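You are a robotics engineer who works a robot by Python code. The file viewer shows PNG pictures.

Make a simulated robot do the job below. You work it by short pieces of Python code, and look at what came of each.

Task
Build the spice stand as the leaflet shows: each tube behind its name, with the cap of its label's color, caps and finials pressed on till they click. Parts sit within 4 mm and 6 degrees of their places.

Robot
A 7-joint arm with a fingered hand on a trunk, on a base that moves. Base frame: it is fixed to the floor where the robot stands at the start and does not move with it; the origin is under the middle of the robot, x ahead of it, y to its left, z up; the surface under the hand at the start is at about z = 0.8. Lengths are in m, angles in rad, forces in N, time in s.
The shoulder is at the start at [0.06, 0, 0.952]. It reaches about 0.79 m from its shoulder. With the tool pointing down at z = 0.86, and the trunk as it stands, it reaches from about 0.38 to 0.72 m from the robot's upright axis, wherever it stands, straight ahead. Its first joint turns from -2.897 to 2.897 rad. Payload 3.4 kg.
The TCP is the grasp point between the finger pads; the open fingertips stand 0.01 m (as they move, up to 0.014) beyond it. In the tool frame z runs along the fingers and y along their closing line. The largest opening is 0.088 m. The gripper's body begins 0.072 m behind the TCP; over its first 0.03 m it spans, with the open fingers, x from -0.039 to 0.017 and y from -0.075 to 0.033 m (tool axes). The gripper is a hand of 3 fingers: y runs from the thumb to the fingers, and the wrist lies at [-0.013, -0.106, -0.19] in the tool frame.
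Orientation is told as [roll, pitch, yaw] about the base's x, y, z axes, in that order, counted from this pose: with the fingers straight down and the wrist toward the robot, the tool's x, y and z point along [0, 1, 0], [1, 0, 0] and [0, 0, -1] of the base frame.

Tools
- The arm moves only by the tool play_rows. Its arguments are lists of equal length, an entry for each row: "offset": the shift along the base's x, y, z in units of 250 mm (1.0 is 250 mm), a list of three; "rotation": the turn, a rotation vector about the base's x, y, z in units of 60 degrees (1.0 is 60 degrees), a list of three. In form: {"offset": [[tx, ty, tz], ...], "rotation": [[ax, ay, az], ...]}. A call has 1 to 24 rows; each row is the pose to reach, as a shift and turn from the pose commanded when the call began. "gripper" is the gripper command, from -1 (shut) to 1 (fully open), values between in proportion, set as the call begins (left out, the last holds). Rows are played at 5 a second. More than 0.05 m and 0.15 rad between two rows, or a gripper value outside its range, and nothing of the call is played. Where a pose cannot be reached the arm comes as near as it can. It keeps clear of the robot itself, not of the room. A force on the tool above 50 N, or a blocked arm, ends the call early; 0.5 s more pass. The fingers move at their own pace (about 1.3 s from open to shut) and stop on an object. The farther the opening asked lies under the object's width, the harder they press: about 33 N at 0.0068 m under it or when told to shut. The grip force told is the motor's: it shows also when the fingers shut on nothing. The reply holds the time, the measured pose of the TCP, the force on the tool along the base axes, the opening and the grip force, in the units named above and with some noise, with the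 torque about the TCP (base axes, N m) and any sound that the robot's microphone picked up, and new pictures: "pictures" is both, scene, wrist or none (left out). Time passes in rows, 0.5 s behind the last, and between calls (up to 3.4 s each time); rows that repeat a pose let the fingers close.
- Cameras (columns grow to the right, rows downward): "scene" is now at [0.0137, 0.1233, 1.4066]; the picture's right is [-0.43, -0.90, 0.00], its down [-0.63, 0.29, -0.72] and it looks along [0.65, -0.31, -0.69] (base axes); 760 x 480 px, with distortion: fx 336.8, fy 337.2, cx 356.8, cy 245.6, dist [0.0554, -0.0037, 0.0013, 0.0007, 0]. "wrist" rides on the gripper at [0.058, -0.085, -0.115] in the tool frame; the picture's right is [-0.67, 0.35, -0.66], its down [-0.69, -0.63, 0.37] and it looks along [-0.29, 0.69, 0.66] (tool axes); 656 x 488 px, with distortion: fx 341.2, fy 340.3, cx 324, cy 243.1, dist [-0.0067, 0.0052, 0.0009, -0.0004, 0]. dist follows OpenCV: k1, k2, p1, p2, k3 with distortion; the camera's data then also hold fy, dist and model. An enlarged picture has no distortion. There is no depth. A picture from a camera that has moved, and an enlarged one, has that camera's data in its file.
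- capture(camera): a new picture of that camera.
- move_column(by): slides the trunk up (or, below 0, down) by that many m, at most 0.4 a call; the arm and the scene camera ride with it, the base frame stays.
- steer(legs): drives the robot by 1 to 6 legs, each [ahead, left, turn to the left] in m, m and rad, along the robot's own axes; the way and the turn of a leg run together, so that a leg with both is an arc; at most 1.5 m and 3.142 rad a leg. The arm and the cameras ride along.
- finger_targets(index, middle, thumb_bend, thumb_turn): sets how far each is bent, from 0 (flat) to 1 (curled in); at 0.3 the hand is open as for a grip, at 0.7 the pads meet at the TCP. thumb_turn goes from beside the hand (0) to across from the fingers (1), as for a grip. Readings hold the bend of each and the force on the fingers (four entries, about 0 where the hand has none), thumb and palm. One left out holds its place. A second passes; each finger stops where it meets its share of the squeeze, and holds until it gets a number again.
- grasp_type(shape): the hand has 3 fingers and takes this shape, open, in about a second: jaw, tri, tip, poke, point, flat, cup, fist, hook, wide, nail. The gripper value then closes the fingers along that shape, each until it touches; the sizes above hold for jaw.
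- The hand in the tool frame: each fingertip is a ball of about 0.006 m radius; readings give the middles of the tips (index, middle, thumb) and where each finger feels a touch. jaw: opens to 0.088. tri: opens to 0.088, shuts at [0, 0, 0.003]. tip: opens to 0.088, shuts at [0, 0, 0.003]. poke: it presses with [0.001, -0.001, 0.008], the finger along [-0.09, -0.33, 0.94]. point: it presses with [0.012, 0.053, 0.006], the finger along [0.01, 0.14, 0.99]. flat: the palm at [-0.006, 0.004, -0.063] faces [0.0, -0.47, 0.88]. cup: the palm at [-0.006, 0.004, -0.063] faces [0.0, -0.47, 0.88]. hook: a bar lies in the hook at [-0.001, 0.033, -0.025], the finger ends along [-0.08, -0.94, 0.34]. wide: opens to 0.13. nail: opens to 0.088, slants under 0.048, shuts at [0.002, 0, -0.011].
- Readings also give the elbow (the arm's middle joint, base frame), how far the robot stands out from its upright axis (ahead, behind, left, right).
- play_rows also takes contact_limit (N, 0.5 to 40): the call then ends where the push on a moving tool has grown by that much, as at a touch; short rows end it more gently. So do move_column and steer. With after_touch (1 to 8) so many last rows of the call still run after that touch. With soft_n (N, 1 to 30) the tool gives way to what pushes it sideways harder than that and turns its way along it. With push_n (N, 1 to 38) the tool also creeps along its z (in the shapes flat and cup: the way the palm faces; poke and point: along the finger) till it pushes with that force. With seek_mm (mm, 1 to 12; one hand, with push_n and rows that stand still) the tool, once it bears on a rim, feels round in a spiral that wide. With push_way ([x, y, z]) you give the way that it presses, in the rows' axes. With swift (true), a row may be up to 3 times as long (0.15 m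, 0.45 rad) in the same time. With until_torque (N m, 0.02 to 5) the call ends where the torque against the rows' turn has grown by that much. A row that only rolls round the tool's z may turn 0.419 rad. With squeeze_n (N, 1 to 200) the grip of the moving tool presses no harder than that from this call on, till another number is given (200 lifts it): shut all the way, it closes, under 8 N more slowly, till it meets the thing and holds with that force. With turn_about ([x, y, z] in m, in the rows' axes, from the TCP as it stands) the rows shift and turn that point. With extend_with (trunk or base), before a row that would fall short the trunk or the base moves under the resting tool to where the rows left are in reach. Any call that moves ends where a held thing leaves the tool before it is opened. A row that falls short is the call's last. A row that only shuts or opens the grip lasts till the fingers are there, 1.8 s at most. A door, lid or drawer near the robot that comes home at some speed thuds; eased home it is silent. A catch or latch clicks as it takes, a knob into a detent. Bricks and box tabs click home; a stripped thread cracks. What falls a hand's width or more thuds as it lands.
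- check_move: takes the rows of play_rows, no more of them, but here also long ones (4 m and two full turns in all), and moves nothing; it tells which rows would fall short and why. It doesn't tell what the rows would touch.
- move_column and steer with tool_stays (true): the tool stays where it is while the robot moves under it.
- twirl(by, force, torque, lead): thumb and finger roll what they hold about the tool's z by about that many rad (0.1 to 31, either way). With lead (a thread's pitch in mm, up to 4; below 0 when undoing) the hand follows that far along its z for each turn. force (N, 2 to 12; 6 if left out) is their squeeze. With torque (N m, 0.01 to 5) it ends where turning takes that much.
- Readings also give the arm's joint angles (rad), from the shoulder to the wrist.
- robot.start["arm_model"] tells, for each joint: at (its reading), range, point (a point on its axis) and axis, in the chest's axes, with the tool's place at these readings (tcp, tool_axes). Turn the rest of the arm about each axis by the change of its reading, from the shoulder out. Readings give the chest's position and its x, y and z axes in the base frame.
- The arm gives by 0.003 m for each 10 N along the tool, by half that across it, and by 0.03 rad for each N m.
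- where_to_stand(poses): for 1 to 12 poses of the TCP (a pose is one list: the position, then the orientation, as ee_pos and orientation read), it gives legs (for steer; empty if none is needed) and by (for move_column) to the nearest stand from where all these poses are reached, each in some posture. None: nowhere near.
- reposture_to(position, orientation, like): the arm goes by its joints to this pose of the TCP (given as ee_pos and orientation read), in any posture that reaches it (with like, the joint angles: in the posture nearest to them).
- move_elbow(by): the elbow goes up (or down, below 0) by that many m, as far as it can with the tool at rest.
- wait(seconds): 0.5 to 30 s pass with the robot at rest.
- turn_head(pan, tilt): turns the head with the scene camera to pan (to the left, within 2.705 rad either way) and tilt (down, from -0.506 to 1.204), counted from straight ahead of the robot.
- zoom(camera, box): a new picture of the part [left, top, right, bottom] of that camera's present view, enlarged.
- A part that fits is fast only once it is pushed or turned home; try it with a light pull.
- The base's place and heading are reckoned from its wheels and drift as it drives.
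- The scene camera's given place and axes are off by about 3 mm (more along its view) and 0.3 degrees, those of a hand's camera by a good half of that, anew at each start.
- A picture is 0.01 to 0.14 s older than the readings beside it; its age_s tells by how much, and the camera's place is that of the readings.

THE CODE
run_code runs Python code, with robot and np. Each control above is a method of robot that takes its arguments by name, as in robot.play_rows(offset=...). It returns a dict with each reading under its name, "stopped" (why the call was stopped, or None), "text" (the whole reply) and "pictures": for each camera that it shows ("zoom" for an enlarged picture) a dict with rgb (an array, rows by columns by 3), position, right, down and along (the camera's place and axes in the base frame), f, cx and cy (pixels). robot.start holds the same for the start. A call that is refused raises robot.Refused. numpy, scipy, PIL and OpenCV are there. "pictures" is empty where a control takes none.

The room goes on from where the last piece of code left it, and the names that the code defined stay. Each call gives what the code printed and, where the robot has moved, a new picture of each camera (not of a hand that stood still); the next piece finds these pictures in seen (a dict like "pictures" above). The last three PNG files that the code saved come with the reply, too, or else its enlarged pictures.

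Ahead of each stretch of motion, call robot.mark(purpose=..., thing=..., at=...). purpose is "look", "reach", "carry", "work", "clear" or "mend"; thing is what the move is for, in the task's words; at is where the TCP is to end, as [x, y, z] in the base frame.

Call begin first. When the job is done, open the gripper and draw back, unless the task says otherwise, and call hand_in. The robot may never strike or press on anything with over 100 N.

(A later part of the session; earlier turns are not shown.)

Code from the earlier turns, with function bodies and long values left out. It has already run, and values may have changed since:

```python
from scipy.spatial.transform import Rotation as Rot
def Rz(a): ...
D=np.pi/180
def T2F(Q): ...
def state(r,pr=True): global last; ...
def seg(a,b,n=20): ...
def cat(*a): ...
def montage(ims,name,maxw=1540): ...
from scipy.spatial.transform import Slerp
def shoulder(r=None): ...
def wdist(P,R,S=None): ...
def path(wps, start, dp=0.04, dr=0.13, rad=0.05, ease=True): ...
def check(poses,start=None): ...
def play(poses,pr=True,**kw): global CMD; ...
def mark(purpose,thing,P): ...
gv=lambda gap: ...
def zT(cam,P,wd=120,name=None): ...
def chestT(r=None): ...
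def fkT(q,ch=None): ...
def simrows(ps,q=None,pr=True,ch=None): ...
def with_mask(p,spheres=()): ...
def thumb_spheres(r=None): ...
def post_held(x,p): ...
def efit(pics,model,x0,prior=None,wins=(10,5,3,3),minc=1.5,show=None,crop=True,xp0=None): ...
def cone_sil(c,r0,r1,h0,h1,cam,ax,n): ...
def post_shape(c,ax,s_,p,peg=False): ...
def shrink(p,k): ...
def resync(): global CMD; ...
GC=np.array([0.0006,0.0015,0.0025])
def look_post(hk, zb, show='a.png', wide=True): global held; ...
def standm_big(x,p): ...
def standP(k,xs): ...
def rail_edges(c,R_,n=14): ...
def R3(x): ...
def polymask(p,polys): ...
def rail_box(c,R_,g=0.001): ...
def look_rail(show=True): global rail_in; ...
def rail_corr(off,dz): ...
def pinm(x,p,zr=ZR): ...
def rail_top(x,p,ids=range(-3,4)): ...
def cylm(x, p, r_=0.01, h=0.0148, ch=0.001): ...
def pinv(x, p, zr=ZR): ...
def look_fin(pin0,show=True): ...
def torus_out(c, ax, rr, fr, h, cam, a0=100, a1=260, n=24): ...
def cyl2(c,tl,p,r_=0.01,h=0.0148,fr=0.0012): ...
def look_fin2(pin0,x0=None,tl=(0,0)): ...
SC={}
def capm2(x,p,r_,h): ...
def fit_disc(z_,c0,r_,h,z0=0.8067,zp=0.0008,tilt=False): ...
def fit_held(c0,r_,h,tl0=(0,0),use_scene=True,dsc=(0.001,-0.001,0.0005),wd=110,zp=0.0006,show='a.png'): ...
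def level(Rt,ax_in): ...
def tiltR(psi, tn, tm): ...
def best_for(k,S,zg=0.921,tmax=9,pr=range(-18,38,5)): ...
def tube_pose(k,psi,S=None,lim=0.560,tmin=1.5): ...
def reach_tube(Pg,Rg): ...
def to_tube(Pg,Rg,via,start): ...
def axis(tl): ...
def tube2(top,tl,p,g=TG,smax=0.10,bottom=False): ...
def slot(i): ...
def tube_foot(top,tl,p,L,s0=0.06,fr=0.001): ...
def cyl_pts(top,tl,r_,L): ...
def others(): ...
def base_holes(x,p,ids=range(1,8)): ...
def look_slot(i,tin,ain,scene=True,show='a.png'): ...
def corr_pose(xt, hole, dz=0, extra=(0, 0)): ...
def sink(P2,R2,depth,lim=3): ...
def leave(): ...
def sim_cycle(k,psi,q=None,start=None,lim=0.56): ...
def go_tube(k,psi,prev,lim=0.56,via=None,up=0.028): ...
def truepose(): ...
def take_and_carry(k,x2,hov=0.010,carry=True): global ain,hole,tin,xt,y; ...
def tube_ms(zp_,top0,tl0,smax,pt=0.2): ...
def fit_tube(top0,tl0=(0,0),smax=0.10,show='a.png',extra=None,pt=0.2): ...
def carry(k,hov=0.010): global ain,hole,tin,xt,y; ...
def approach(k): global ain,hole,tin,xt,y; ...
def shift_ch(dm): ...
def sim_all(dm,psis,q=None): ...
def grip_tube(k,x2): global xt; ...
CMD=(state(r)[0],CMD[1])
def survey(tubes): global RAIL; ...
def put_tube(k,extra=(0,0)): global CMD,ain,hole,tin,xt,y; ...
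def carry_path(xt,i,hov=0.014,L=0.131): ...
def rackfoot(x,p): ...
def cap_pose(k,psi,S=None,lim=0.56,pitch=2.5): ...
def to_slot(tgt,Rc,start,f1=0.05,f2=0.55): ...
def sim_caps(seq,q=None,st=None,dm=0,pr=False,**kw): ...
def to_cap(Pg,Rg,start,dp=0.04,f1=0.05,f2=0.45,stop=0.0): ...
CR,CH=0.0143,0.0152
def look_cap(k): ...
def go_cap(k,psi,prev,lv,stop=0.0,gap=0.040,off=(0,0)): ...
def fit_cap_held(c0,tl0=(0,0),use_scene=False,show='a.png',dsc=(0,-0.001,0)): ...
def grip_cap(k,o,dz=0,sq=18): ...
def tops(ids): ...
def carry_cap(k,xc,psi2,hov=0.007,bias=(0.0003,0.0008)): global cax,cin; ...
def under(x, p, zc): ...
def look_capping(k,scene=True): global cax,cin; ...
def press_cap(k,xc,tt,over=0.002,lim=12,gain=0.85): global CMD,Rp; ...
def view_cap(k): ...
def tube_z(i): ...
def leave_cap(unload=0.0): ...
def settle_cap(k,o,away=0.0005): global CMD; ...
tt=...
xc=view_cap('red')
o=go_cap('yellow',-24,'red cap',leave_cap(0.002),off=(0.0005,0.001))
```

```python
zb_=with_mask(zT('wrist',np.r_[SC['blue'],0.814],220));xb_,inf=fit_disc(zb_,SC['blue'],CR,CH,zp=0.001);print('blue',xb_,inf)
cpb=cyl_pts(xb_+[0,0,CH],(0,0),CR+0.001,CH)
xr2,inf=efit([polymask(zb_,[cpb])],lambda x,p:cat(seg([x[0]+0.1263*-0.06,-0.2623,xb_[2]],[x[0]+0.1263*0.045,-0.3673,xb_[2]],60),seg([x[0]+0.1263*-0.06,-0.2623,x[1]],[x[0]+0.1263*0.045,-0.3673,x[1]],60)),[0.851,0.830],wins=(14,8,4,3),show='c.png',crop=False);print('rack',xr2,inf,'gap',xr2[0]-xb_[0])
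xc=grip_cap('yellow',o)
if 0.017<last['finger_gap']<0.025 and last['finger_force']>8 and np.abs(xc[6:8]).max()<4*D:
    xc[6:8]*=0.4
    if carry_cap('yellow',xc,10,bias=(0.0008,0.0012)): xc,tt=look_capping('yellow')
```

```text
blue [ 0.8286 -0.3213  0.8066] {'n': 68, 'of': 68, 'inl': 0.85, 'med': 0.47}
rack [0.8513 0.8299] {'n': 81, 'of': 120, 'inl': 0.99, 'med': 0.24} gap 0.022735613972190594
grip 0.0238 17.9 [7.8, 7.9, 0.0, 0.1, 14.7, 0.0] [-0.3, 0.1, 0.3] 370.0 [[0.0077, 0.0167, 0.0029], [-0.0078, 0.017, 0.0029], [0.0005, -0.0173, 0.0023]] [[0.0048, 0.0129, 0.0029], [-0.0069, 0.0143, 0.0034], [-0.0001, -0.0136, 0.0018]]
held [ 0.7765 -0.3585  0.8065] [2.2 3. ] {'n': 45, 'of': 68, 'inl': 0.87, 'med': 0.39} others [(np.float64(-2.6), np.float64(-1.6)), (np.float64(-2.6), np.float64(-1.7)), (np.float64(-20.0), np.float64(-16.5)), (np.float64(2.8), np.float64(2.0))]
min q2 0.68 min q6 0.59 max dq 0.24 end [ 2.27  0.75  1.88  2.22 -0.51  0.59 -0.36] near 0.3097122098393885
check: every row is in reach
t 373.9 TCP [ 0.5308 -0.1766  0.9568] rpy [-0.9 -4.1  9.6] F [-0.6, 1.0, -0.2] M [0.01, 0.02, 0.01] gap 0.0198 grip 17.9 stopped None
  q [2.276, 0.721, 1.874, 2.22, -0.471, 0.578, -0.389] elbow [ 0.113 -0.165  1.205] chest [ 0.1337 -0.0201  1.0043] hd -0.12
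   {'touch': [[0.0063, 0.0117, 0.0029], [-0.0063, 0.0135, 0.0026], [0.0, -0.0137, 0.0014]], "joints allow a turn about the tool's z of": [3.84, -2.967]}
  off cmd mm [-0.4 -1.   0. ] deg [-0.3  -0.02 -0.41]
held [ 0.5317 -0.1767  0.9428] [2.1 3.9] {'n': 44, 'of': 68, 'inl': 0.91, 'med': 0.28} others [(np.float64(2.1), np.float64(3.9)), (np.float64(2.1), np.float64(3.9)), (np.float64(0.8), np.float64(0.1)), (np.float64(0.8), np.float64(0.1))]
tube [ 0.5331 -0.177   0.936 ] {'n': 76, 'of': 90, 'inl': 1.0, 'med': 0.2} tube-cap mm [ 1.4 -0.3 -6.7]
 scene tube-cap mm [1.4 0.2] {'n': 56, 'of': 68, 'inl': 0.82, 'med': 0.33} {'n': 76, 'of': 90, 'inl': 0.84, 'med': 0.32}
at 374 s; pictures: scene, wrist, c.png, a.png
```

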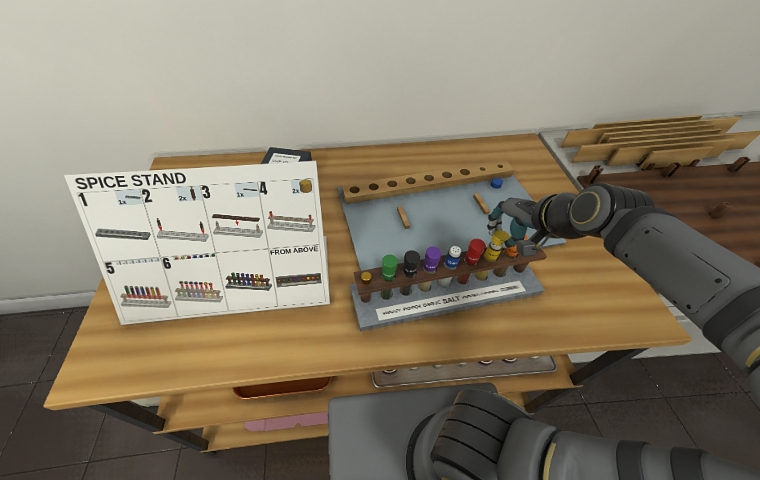

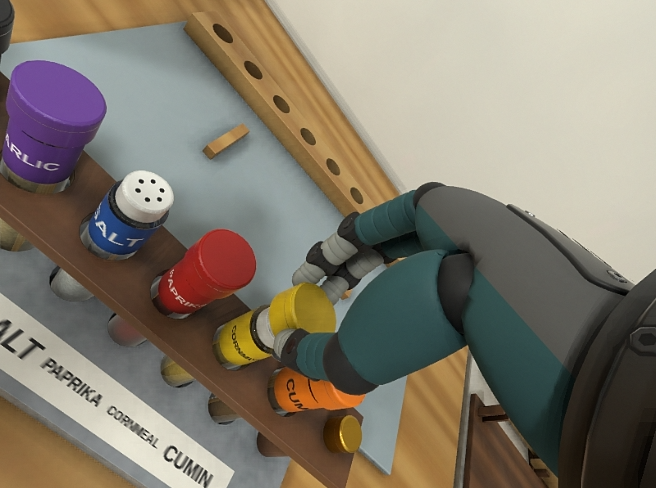

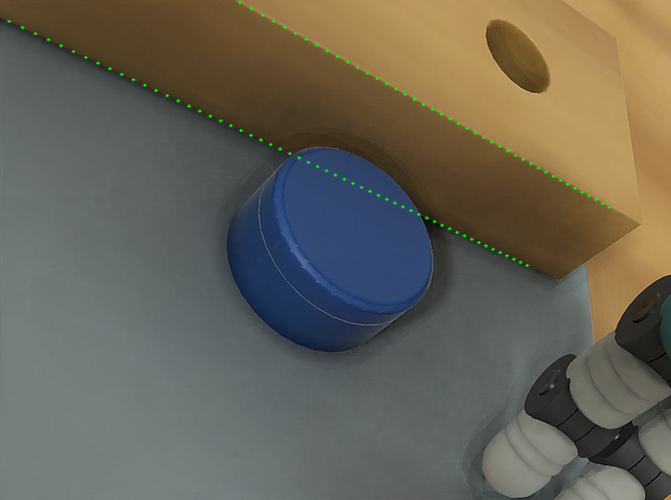

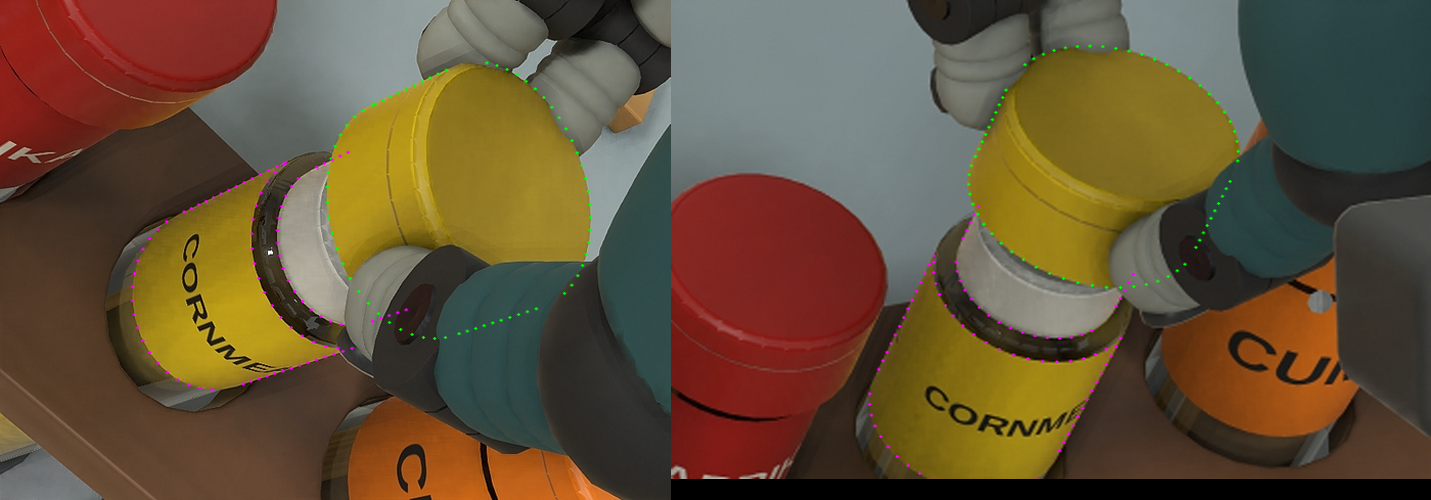

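```python
r=press_cap('yellow',xc,tt,over=0.0025,gain=0.95);xc=view_cap('yellow')
```

```text
[ 0.5315 -0.1759  0.9399] F [-0.5, 0.3, 5.4] stopped None heard snap gap 0.0202 [8.6, 10.9, 0.1, 0.0, 16.6, 0.1]
held [ 0.5339 -0.1777  0.9261] [-0.6  0.1] {'n': 47, 'of': 68, 'inl': 0.91, 'med': 0.38} others [(np.float64(-0.6), np.float64(0.1)), (np.float64(-0.6), np.float64(0.1)), (np.float64(-0.6), np.float64(0.1)), (np.float64(-1.7), np.float64(-3.2))]
at 376 s; pictures: scene, wrist, a.png
```

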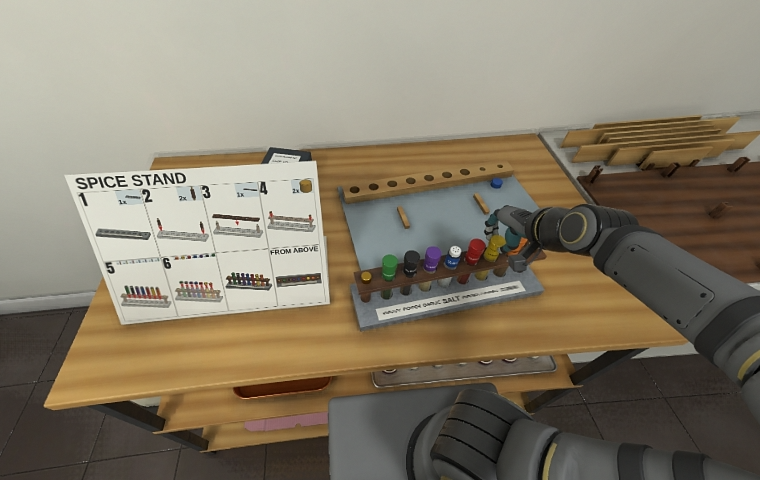

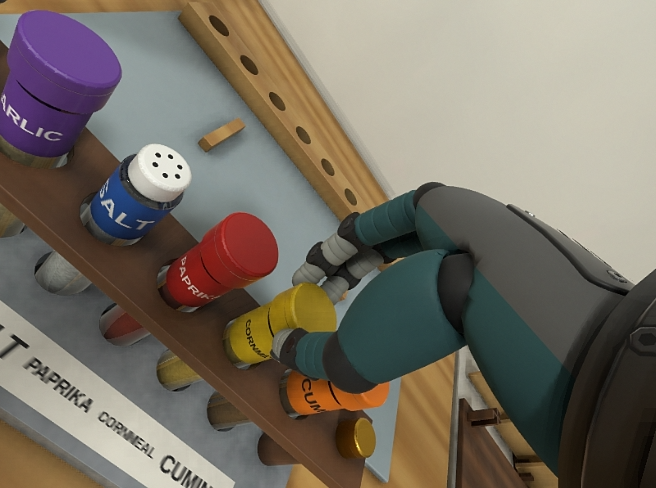

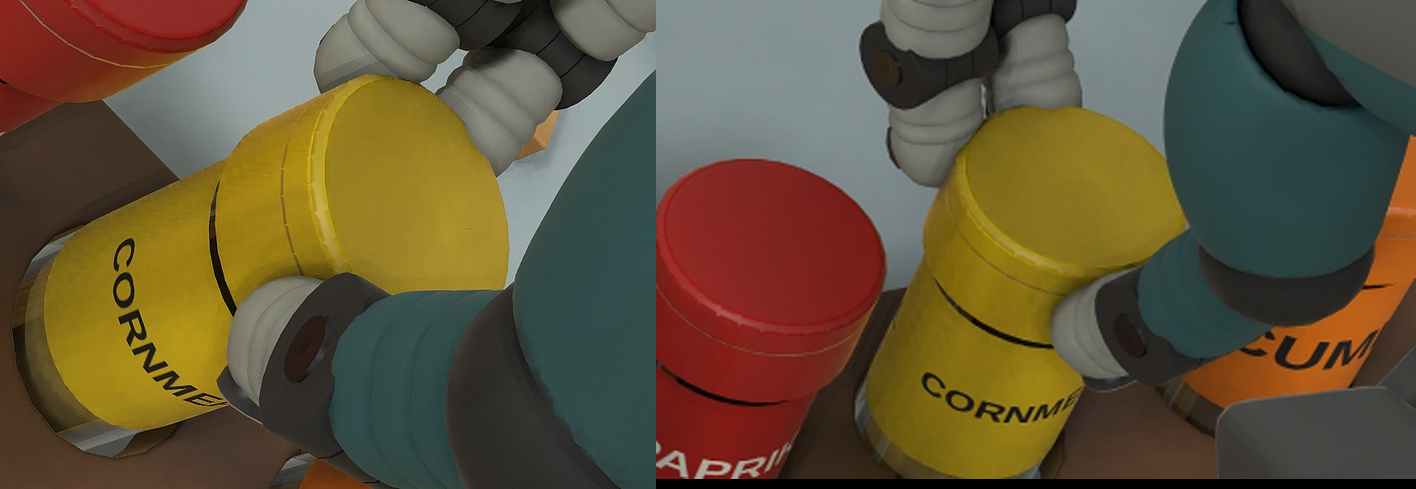

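```python
lv=leave_cap(0.002);lv=lv+[(lv[-1][0]+[0.012,0,0.012],lv[-1][1]),(lv[-1][0]+[0.03,0,0.018],lv[-1][1])]
mark('clear','yellow cap',lv[-1][0]);r=play(lv,gripper=gv(0.038))
if not r['stopped']:
    mark('reach','blue cap',np.r_[SC['blue'],0.82])
    r=robot.steer(legs=[[0,-0.15,0]]);CMD=(state(r)[0],CMD[1]);resync();print(r['robot x, y, heading'],shoulder())
    z_=zT('scene',np.r_[SC['blue'],0.814],40);x,inf=fit_disc(z_,SC['blue'],CR,CH,zp=0.0002);print('blue',x,inf,x[:2]-SC['blue'])
    tops([4]);ZTRAY=zT('scene',[0.75,-0.14,0.81],270,'b.png');zT('scene',[0.52,-0.094,0.88],220,'c.png')
```

```text
t 377.9 TCP [ 0.5613 -0.1756  0.978 ] rpy [-3.5 -7.3  9.8] F [0.5, 0.0, 0.4] M [0.01, 0.01, 0.03] gap 0.0373 grip 0.0 stopped None
  q [2.199, 0.677, 1.868, 2.147, -0.469, 0.538, -0.365] elbow [ 0.128 -0.163  1.215] chest [ 0.1337 -0.0201  1.0043] hd -0.12
   {"joints allow a turn about the tool's z of": [0.524, -2.967]}
  off cmd mm [-0.5 -0.2 -1.6] deg [-0.25  0.01 -0.52]
t 379.3 TCP [ 0.5609 -0.3235  0.9798] rpy [-3.5 -7.3  9.8] F [1.2, -0.3, 0.2] M [0.05, 0.02, -0.02] gap 0.0374 grip 0.1 stopped None
  q [2.199, 0.677, 1.869, 2.149, -0.469, 0.534, -0.365] elbow [ 0.131 -0.311  1.214] chest [ 0.1345 -0.1688  1.0042] hd -0.15
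resync mm [ 0.  -1.2 -0.6]
[0.1543, -0.1533, 0.099] [ 0.195  -0.1693  1.0045]
blue [ 0.8289 -0.3225  0.8067] {'n': 68, 'of': 68, 'inl': 0.87, 'med': 0.48} [ 0.0003 -0.0002]
4 [ 0.5235 -0.0936  0.936 ] off slot mm [ 0.7 -0.6] {'n': 122, 'of': 122, 'inl': 0.89, 'med': 0.54}
at 379 s; pictures: scene, wrist, b.png, c.png
```

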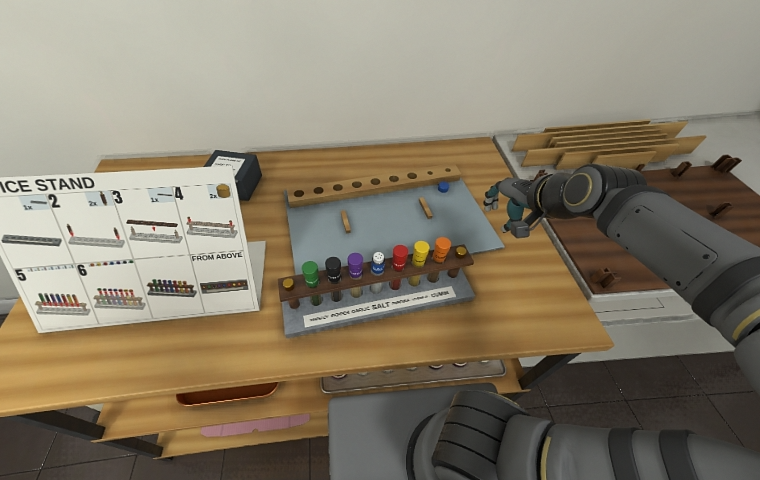

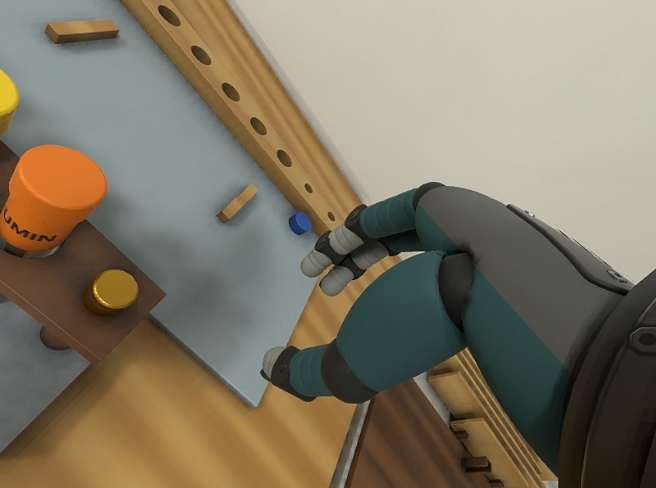

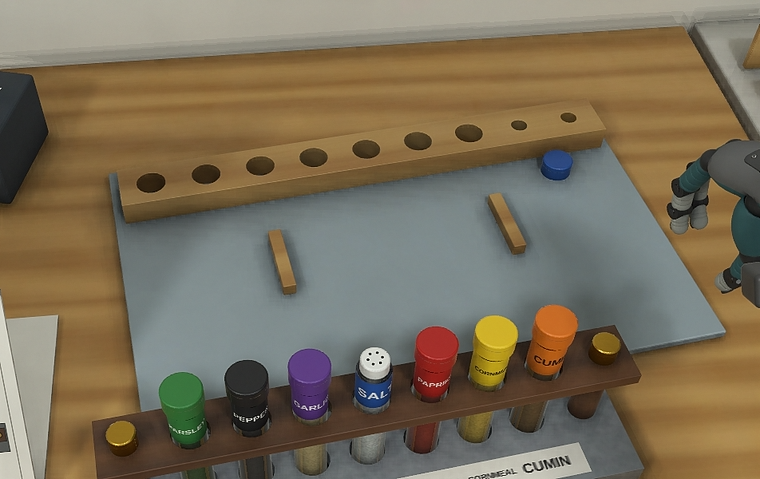

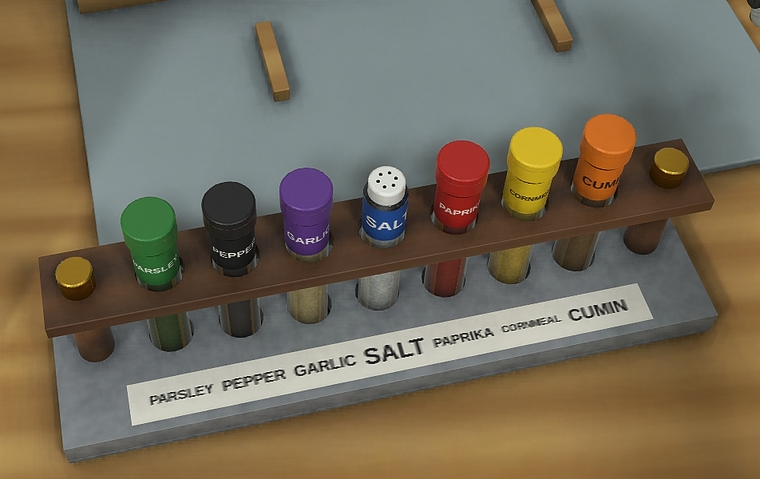

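```python
SC['blue']=x[:2].copy()
for pt in (2.5,0,-1):
    Pg,Rg,tn=cap_pose('blue',-80,pitch=pt,lim=0.561);print(pt,tn,'y elev',np.arcsin(Rg[2,1])/D,'x elev',np.arcsin(Rg[2,0])/D,'yaw',np.arctan2(Rg[1,1],Rg[0,1])/D)
Pg,Rg,tn=cap_pose('blue',-80,pitch=-0.7,lim=0.561);Pg=Pg+[-0.0012,0,0]
sl=Slerp([0,1],Rot.from_matrix([CMD[1],Rg]));w3=Pg+[-0.003,0,0.045]
ps=path([(CMD[0]+[0.08,0,0.005],sl(0.08).as_matrix()),(CMD[0]+0.75*(w3-CMD[0])+[0,0,0.012],sl(0.5).as_matrix()),(w3,Rg)],CMD,dp=0.04,dr=0.14,rad=0.04,ease=False)+[(Pg+[0,0,0.026],Rg),(Pg+[0,0,0.014],Rg)]
qs=np.array(simrows(ps+[(Pg,Rg)]));check(ps+[(Pg,Rg)])
```

```text
2.5 13.5 y elev 5.665234473714728 x elev 13.093508502552504 yaw -80.94132530538953
0 13.5 y elev 3.4035425392240626 x elev 13.04817075283626 yaw -80.39005331436185
-1 13.5 y elev 2.4992275876056915 x elev 13.029139253908044 yaw -80.1714438278081
[ 0.599 -0.325  0.982] [ 2.    0.59  1.72  2.04 -0.45  0.49 -0.29] elb [ 0.166 -0.311  1.224] sw -37 err 0.0
[ 0.631 -0.325  0.98 ] [ 1.8   0.53  1.55  1.95 -0.46  0.45 -0.2 ] elb [ 0.198 -0.306  1.229] sw -33 err 0.0
[ 0.66  -0.324  0.97 ] [ 1.55  0.45  1.31  1.89 -0.49  0.38  0.01] elb [ 0.23  -0.29   1.235] sw -27 err 0.0
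[ 0.685 -0.324  0.954] [ 1.24  0.41  1.02  1.84 -0.61  0.32  0.3 ] elb [ 0.261 -0.275  1.236] sw -21 err 0.0001
[ 0.709 -0.323  0.939] [ 0.94  0.42  0.73  1.78 -0.79  0.3   0.65] elb [ 0.29  -0.261  1.231] sw -16 err 0.0001
[ 0.73  -0.323  0.925] [ 0.71  0.47  0.53  1.7  -0.96  0.33  0.97] elb [ 0.316 -0.25   1.223] sw -14 err 0.0001
[ 0.745 -0.322  0.915] [ 0.57  0.52  0.42  1.63 -1.06  0.4   1.22] elb [ 0.335 -0.242  1.214] sw -12 err 0.0
[ 0.76  -0.322  0.905] [ 0.47  0.59  0.35  1.54 -1.11  0.49  1.39] elb [ 0.354 -0.236  1.202] sw -11 err 0.0
[ 0.775 -0.322  0.895] [ 0.39  0.68  0.31  1.43 -1.11  0.59  1.52] elb [ 0.373 -0.231  1.187] sw -11 err 0.0
[ 0.79  -0.322  0.886] [ 0.33  0.77  0.29  1.3  -1.1   0.7   1.61] elb [ 0.392 -0.227  1.168] sw -11 err 0.0
[ 0.801 -0.321  0.879] [ 0.28  0.86  0.27  1.16 -1.07  0.82  1.68] elb [ 0.408 -0.221  1.149] sw -12 err 0.0
[ 0.812 -0.321  0.872] [ 0.23  0.97  0.27  0.98 -1.03  0.94  1.73] elb [ 0.424 -0.215  1.124] sw -13 err 0.0
[ 0.823 -0.321  0.865] [ 0.19  1.12  0.27  0.74 -0.99  1.08  1.75] elb [ 0.441 -0.207  1.089] sw -14 err 0.0
[ 0.826 -0.321  0.846] [ 0.18  1.17  0.26  0.7  -1.    1.06  1.76] elb [ 0.445 -0.206  1.077] sw -14 err 0.0
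[ 0.826 -0.321  0.834] [ 0.18  1.19  0.25  0.71 -1.01  1.05  1.78] elb [ 0.446 -0.206  1.072] sw -13 err 0.0
[ 0.826 -0.321  0.82 ] [ 0.18  1.21  0.25  0.71 -1.01  1.03  1.8 ] elb [ 0.448 -0.206  1.065] sw -13 err 0.0
check: every row is in reach
at 379 s; pictures: scene, wrist
```

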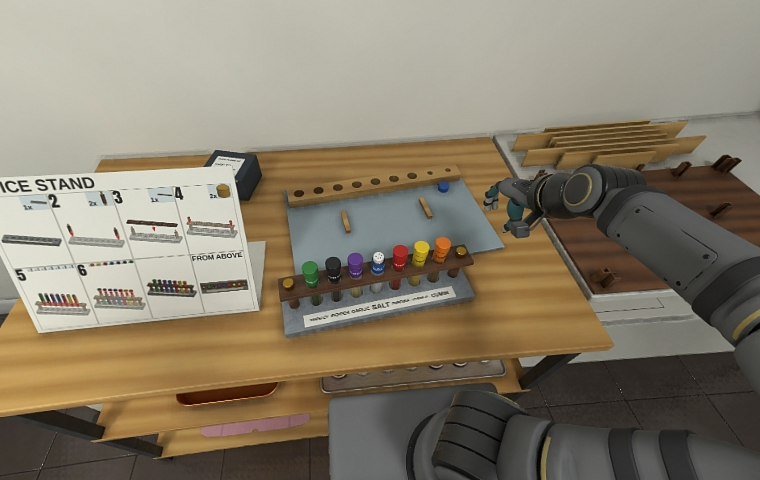

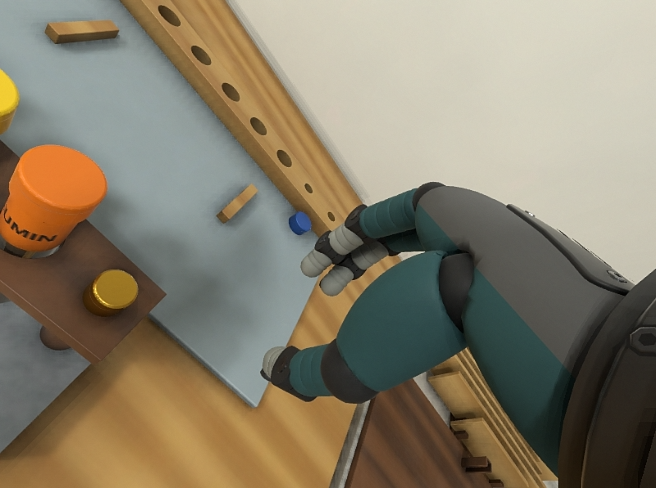

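```python
for psi2 in (-15,10,22,32):
    Rc=Rz((psi2+80)*D)@Rg;seat=np.r_[slot(4)[:2],0.926+0.011]-Rc@GC
    b=to_slot(seat+[0,0,0.017],Rc,(Pg,Rg),f1=0.05,f2=0.45)+[(seat,Rc)];Q=np.array(simrows(b,qs[-1],pr=False))
    print(psi2,'near',round(wdist(seat,Rc),3),'rows',len(b),'min|q6|',np.abs(Q[:,5]).min().round(2),'min|q2|',np.abs(Q[:,1]).min().round(2),'dq',np.abs(np.diff(Q,axis=0)).max().round(2),Q[-1].round(2),fkT(Q[-1],chestT())[2][3].round(2))
```

```text
-15 near 0.236 rows 17 min|q6| 0.29 min|q2| 0.04 dq 0.34 [ 0.22 -0.45  0.42  2.55  0.13  0.29  0.45] [ 0.12 -0.14  1.25]
10 near 0.249 rows 19 min|q6| 0.35 min|q2| 0.41 dq 0.28 [ 2.01  0.65  2.19  2.5  -0.77  0.41  0.62] [ 0.16 -0.31  1.22]
22 near 0.266 rows 20 min|q6| 0.4 min|q2| 0.58 dq 0.21 [ 1.83  0.79  2.01  2.43 -0.72  0.5   0.3 ] [ 0.18 -0.35  1.2 ]
32 near 0.284 rows 20 min|q6| 0.41 min|q2| 0.65 dq 0.22 [ 1.72  0.92  1.91  2.36 -0.7   0.61  0.07] [ 0.2  -0.37  1.17]
at 379 s; pictures: none, as the robot has not moved
```

```python
mark('reach','blue cap',Pg);r=play(ps)
o=look_cap('blue')
```

```text
t 382.9 TCP [ 0.8254 -0.3213  0.8333] rpy [ 12.8  -2.6 -80.6] F [0.9, -0.5, -0.1] M [0.0, 0.04, 0.03] gap 0.0374 grip 0.1 stopped None
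  q [0.101, 1.187, 0.047, 0.682, -0.792, 1.014, 1.73] elbow [ 0.447 -0.193  1.072] chest [ 0.1338 -0.1666  1.0034] hd -0.15
   {"joints allow a turn about the tool's z of": [0.0, -2.094]}
  off cmd mm [-1.  -0.3 -1. ] deg [ 0.09  0.29 -0.37]
cap [ 0.8297 -0.3248  0.8074] {'n': 57, 'of': 68, 'inl': 0.74, 'med': 0.44} grip point off mm, world [  1.9  -2.  -14.8] tool [-1.8  1.6 14.9]
at 383 s; pictures: scene, wrist, a.png
```

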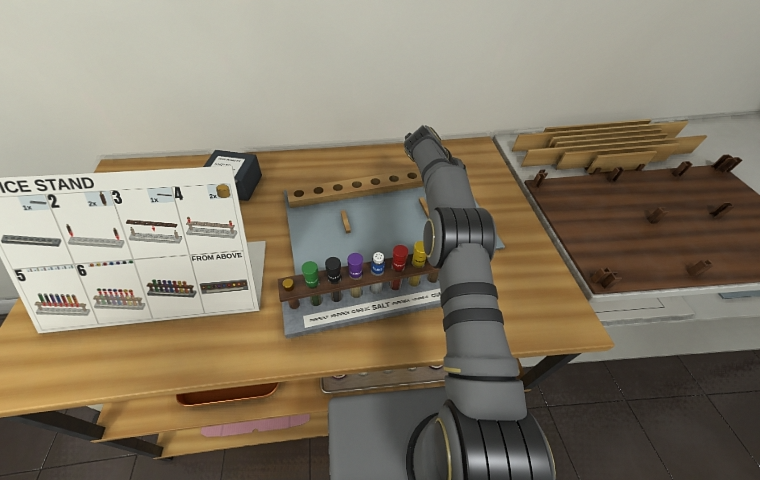

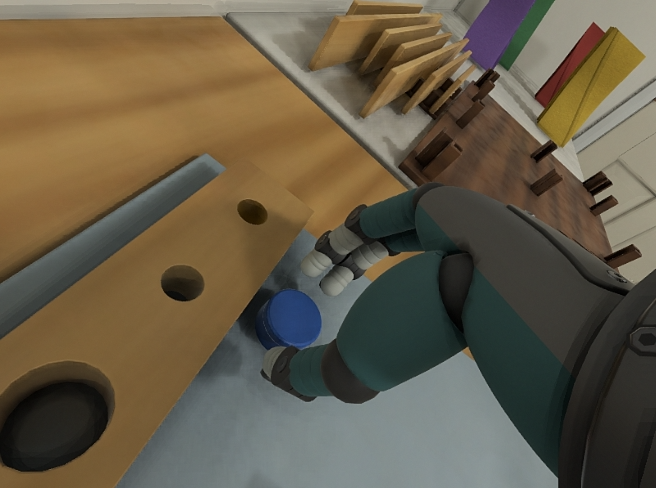

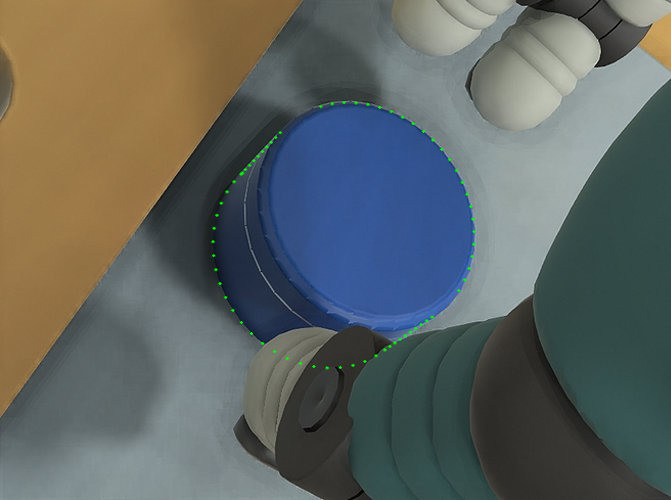

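```python
o,ok=settle_cap('blue',(o[0],o[1]+[0,0,-0.0004]),away=0.0009)
if ok: xc=grip_cap('blue',o)
```

```text
[0.6, 0.6, 0.9] None None
cap [ 0.8282 -0.3239  0.8067] {'n': 57, 'of': 68, 'inl': 0.77, 'med': 0.52} grip point off mm, world [ 0.5  0.2 -1.4] tool [ 0.2 -0.2  1.5]
grip 0.0222 17.4 [8.9, 6.7, 0.0, 0.0, 15.4, 0.0] [-0.8, 0.6, 0.4] 386.1 [[0.0071, 0.0163, 0.0025], [-0.0085, 0.0153, 0.0032], [0.0009, -0.0185, 0.0015]] [[0.0055, 0.0128, 0.0037], [-0.0073, 0.0116, 0.002], [-0.001, -0.0155, 0.0014]]
held [ 0.8279 -0.325   0.8061] [1.  2.6] {'n': 44, 'of': 68, 'inl': 0.89, 'med': 0.34} others [(np.float64(-1.4), np.float64(2.4)), (np.float64(-1.7), np.float64(2.4)), (np.float64(-1.7), np.float64(2.4)), (np.float64(-4.1), np.float64(-3.9))]
at 386 s; pictures: scene, wrist, a.png
```

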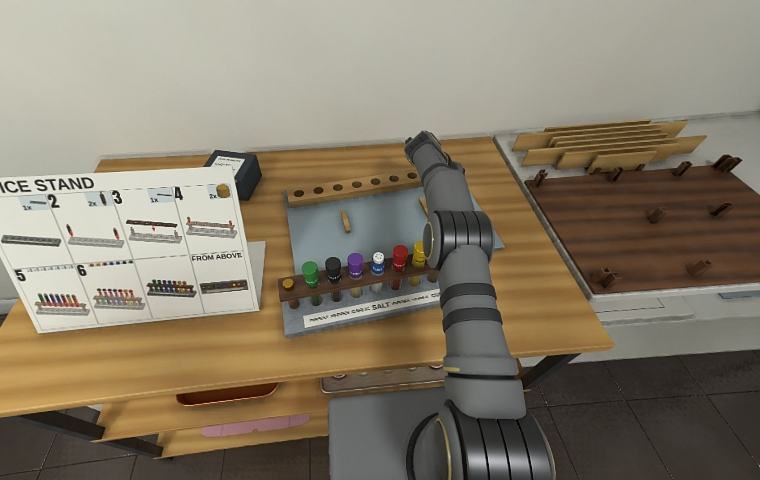

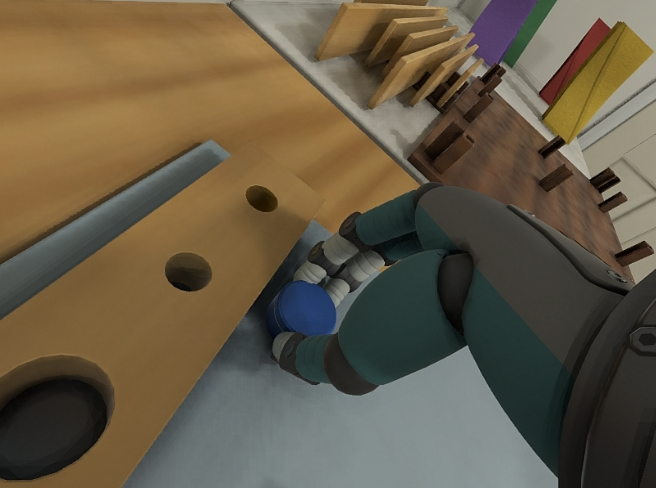

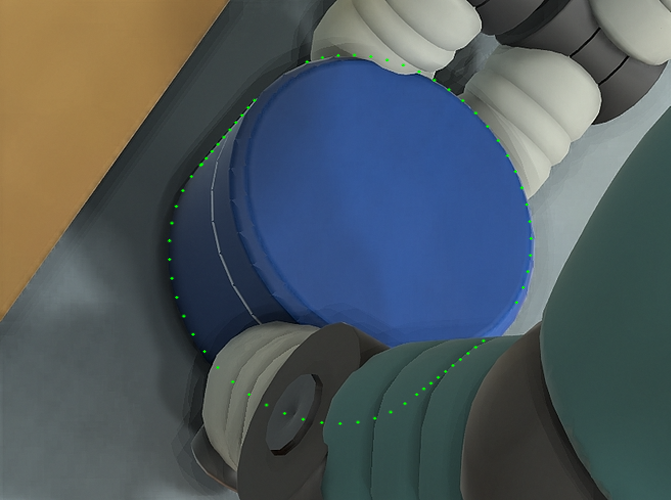

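```python
P,R=truepose();cin=R.T@(xc[:3]-P)
mark('carry','blue cap',np.r_[slot(4)[:2],0.939])
r=play([(CMD[0]+[-0.001,0,0.008],CMD[1])]);print(r['finger forces'],r['fingertips'])
P,R=truepose();xc,_=fit_cap_held(P+R@cin)
```

```text
t 386.8 TCP [ 0.8262 -0.3229  0.8278] rpy [ 12.9  -2.6 -80.6] F [-0.4, 0.1, 0.2] M [0.04, -0.01, -0.02] gap 0.0191 grip 18.0 stopped None
  q [0.103, 1.196, 0.042, 0.686, -0.791, 1.002, 1.735] elbow [ 0.451 -0.195  1.066] chest [ 0.1338 -0.1666  1.0034] hd -0.15
   {'touch': [[0.0057, 0.0125, 0.004], [-0.0056, 0.0118, 0.0035], [0.0007, -0.0143, 0.0022]], "joints allow a turn about the tool's z of": [0.0, -1.222]}
  off cmd mm [-0.1  0.2 -0.5] deg [ 0.11  0.18 -0.37]
[9.7, 8.2, 0.0, 0.1, 17.2, 0.0] [[0.0071, 0.0156, 0.0043], [-0.0068, 0.0146, 0.0026], [0.0009, -0.0185, 0.0015]]
held [ 0.828  -0.3245  0.8146] [2.7 4. ] {'n': 46, 'of': 68, 'inl': 0.83, 'med': 0.32} others [(np.float64(2.0), np.float64(3.9)), (np.float64(2.4), np.float64(4.0)), (np.float64(2.0), np.float64(3.9)), (np.float64(-1.5), np.float64(-0.3))]
at 387 s; pictures: scene, wrist, a.png
```

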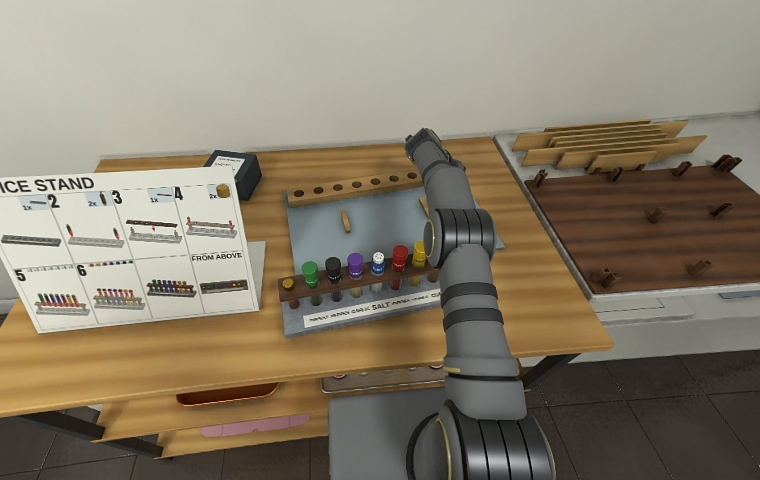

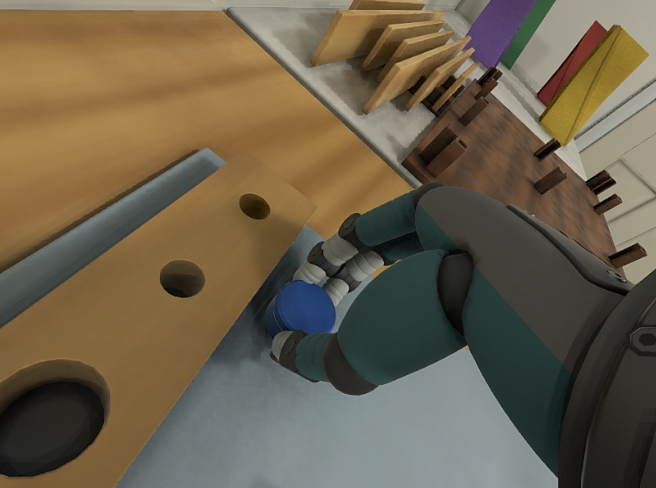

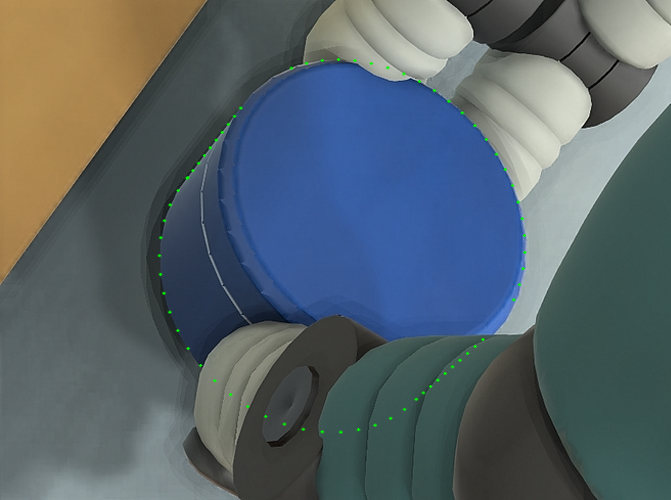

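```python
za=zT('wrist',xc[:3]+[0,0,0.005],130)
r=robot.wait(seconds=1.5);state(r);print(r['finger forces'],r['fingertips'])
zb=zT('wrist',xc[:3]+[0,0,0.005],130)
xc2,_=fit_cap_held(xc[:3],xc[6:8],show=None);montage([za['rgb'],zb['rgb']],'a.png')
```

```text
t 388.3 TCP [ 0.8262 -0.3229  0.828 ] rpy [ 12.9  -2.6 -80.6] F [0.0, -0.5, 0.2] M [0.02, -0.01, -0.01] gap 0.0191 grip 17.7 stopped None
  q [0.103, 1.196, 0.042, 0.684, -0.791, 1.002, 1.733] elbow [ 0.451 -0.195  1.066] chest [ 0.1338 -0.1666  1.0034] hd -0.15
   {'mean force': [0.12, -0.16, -0.01], 'touch': [[0.0063, 0.0131, 0.0038], [-0.0057, 0.0117, 0.0025], [0.0013, -0.015, 0.0019]]}
[9.6, 8.0, 0.1, 0.1, 17.0, 0.0] [[0.0071, 0.0156, 0.0043], [-0.0068, 0.0146, 0.0026], [0.0009, -0.0185, 0.0015]]
held [ 0.8281 -0.3245  0.8149] [2.7 3.9] {'n': 47, 'of': 68, 'inl': 0.89, 'med': 0.37} others [(np.float64(2.7), np.float64(3.9)), (np.float64(2.7), np.float64(3.9)), (np.float64(2.8), np.float64(3.9)), (np.float64(2.7), np.float64(3.9))]
at 388 s; pictures: scene, wrist, a.png
```

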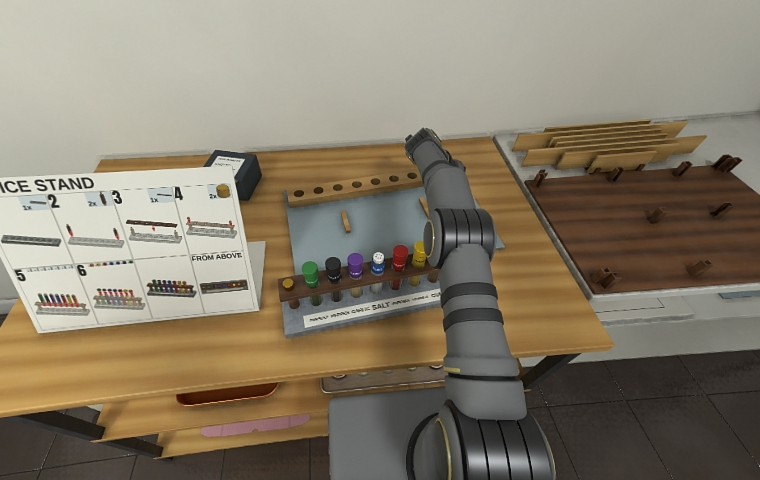

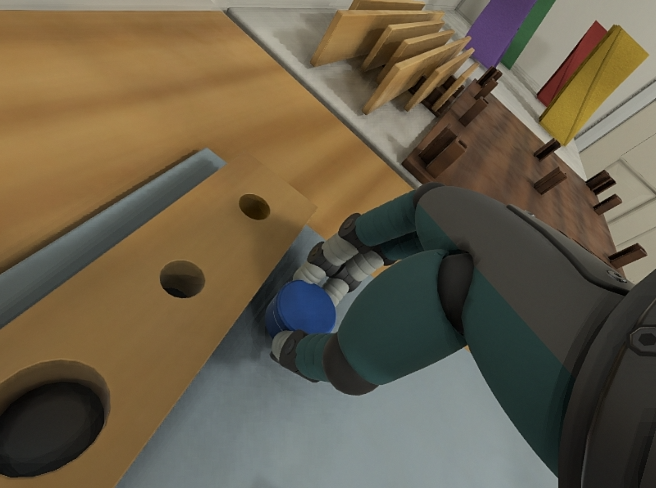

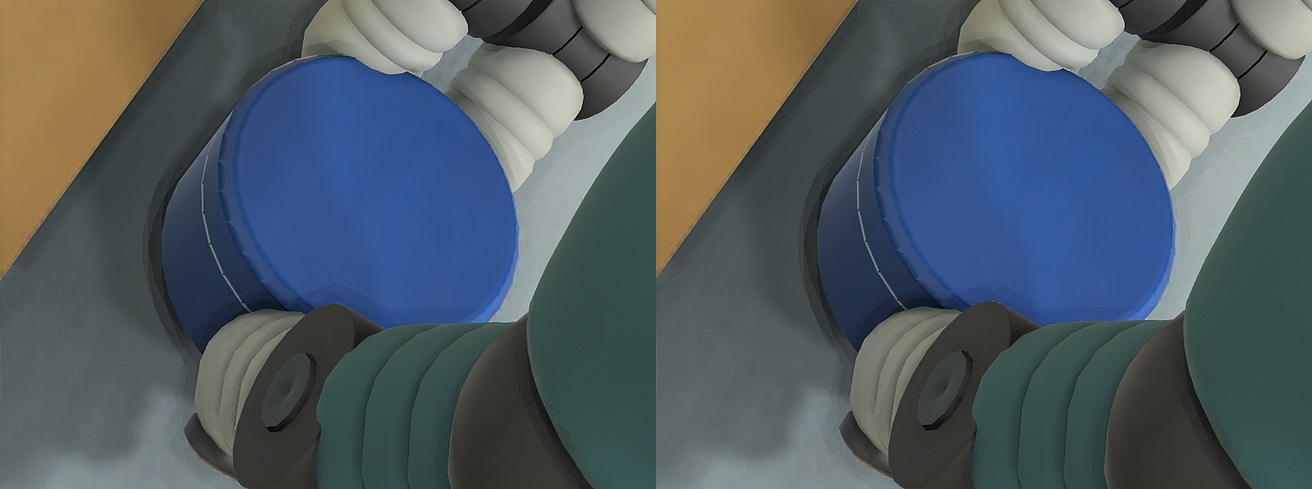

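```python
xc=xc2
if carry_cap('blue',xc,27,hov=0.008,bias=(0.0005,0.0008)): xc,tt=look_capping('blue')
```

```text
min q2 0.58 min q6 0.33 max dq 0.22 end [ 1.83  0.88  1.98  2.38 -0.55  0.54  0.03] near 0.27082997473512754
check: every row is in reach
t 392.7 TCP [ 0.5223 -0.0958  0.9571] rpy [16.  -5.6 26.3] F [-0.9, -0.6, 0.8] M [0.03, -0.01, -0.03] gap 0.0187 grip 17.7 stopped None
  q [1.868, 0.812, 1.995, 2.389, -0.449, 0.511, -0.031] elbow [ 0.168 -0.349  1.196] chest [ 0.1337 -0.1684  1.0044] hd -0.15
   {'touch': [[0.0055, 0.0124, 0.0042], [-0.0066, 0.0123, 0.0034], [-0.0002, -0.0152, 0.002]], "joints allow a turn about the tool's z of": [3.84, -3.316]}
  off cmd mm [-1.2 -0.1  0.6] deg [-0.46  0.21 -0.53]
held [ 0.5237 -0.0919  0.944 ] [-1.3 -2.3] {'n': 44, 'of': 68, 'inl': 0.95, 'med': 0.29} others [(np.float64(-1.3), np.float64(-2.3)), (np.float64(-1.3), np.float64(-2.3)), (np.float64(-1.3), np.float64(-2.3)), (np.float64(-1.4), np.float64(-2.1))]
tube [ 0.5242 -0.0924  0.9368] {'n': 52, 'of': 90, 'inl': 0.96, 'med': 0.2} tube-cap mm [ 0.5 -0.5 -7.2]
 scene tube-cap mm [0.3 0.1] {'n': 57, 'of': 68, 'inl': 0.79, 'med': 0.56} {'n': 70, 'of': 90, 'inl': 0.84, 'med': 0.27}
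at 393 s; pictures: scene, wrist, a.png
```

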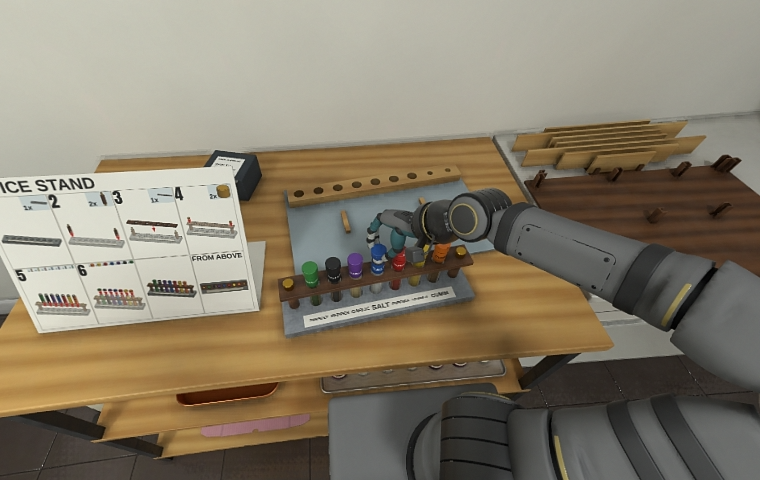

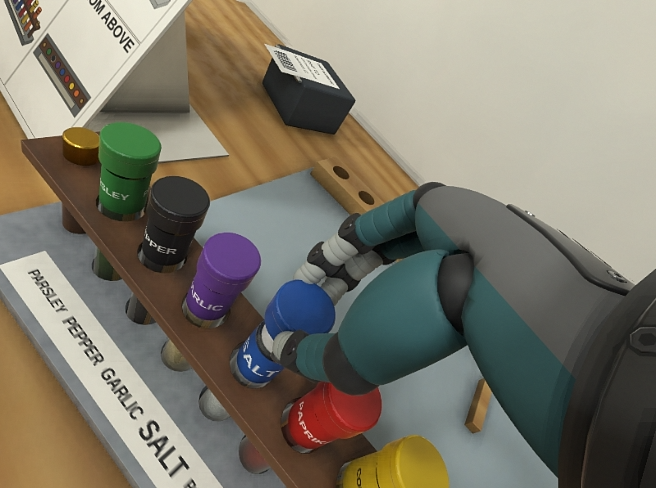

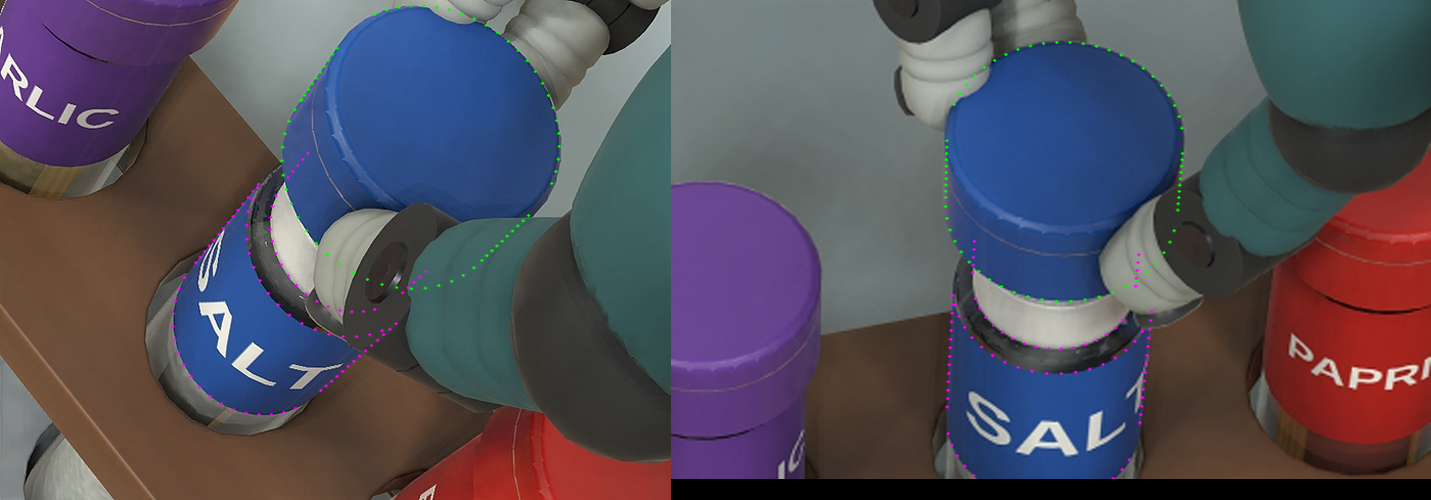

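```python
r=press_cap('blue',xc,tt+[-0.0001,0.0002,0],over=0.003);xc=view_cap('blue')
```

```text
[ 0.5241 -0.096   0.9397] F [0.0, -0.8, 4.5] stopped None heard snap gap 0.0188 [11.2, 7.4, 0.1, 0.0, 17.2, 0.1]
held [ 0.5243 -0.0908  0.927 ] [ 0.4 -0.7] {'n': 46, 'of': 68, 'inl': 0.87, 'med': 0.3} others [(np.float64(0.4), np.float64(-0.8)), (np.float64(0.4), np.float64(-0.8)), (np.float64(0.4), np.float64(-0.8)), (np.float64(0.4), np.float64(-0.8))]
at 395 s; pictures: scene, wrist, a.png
```

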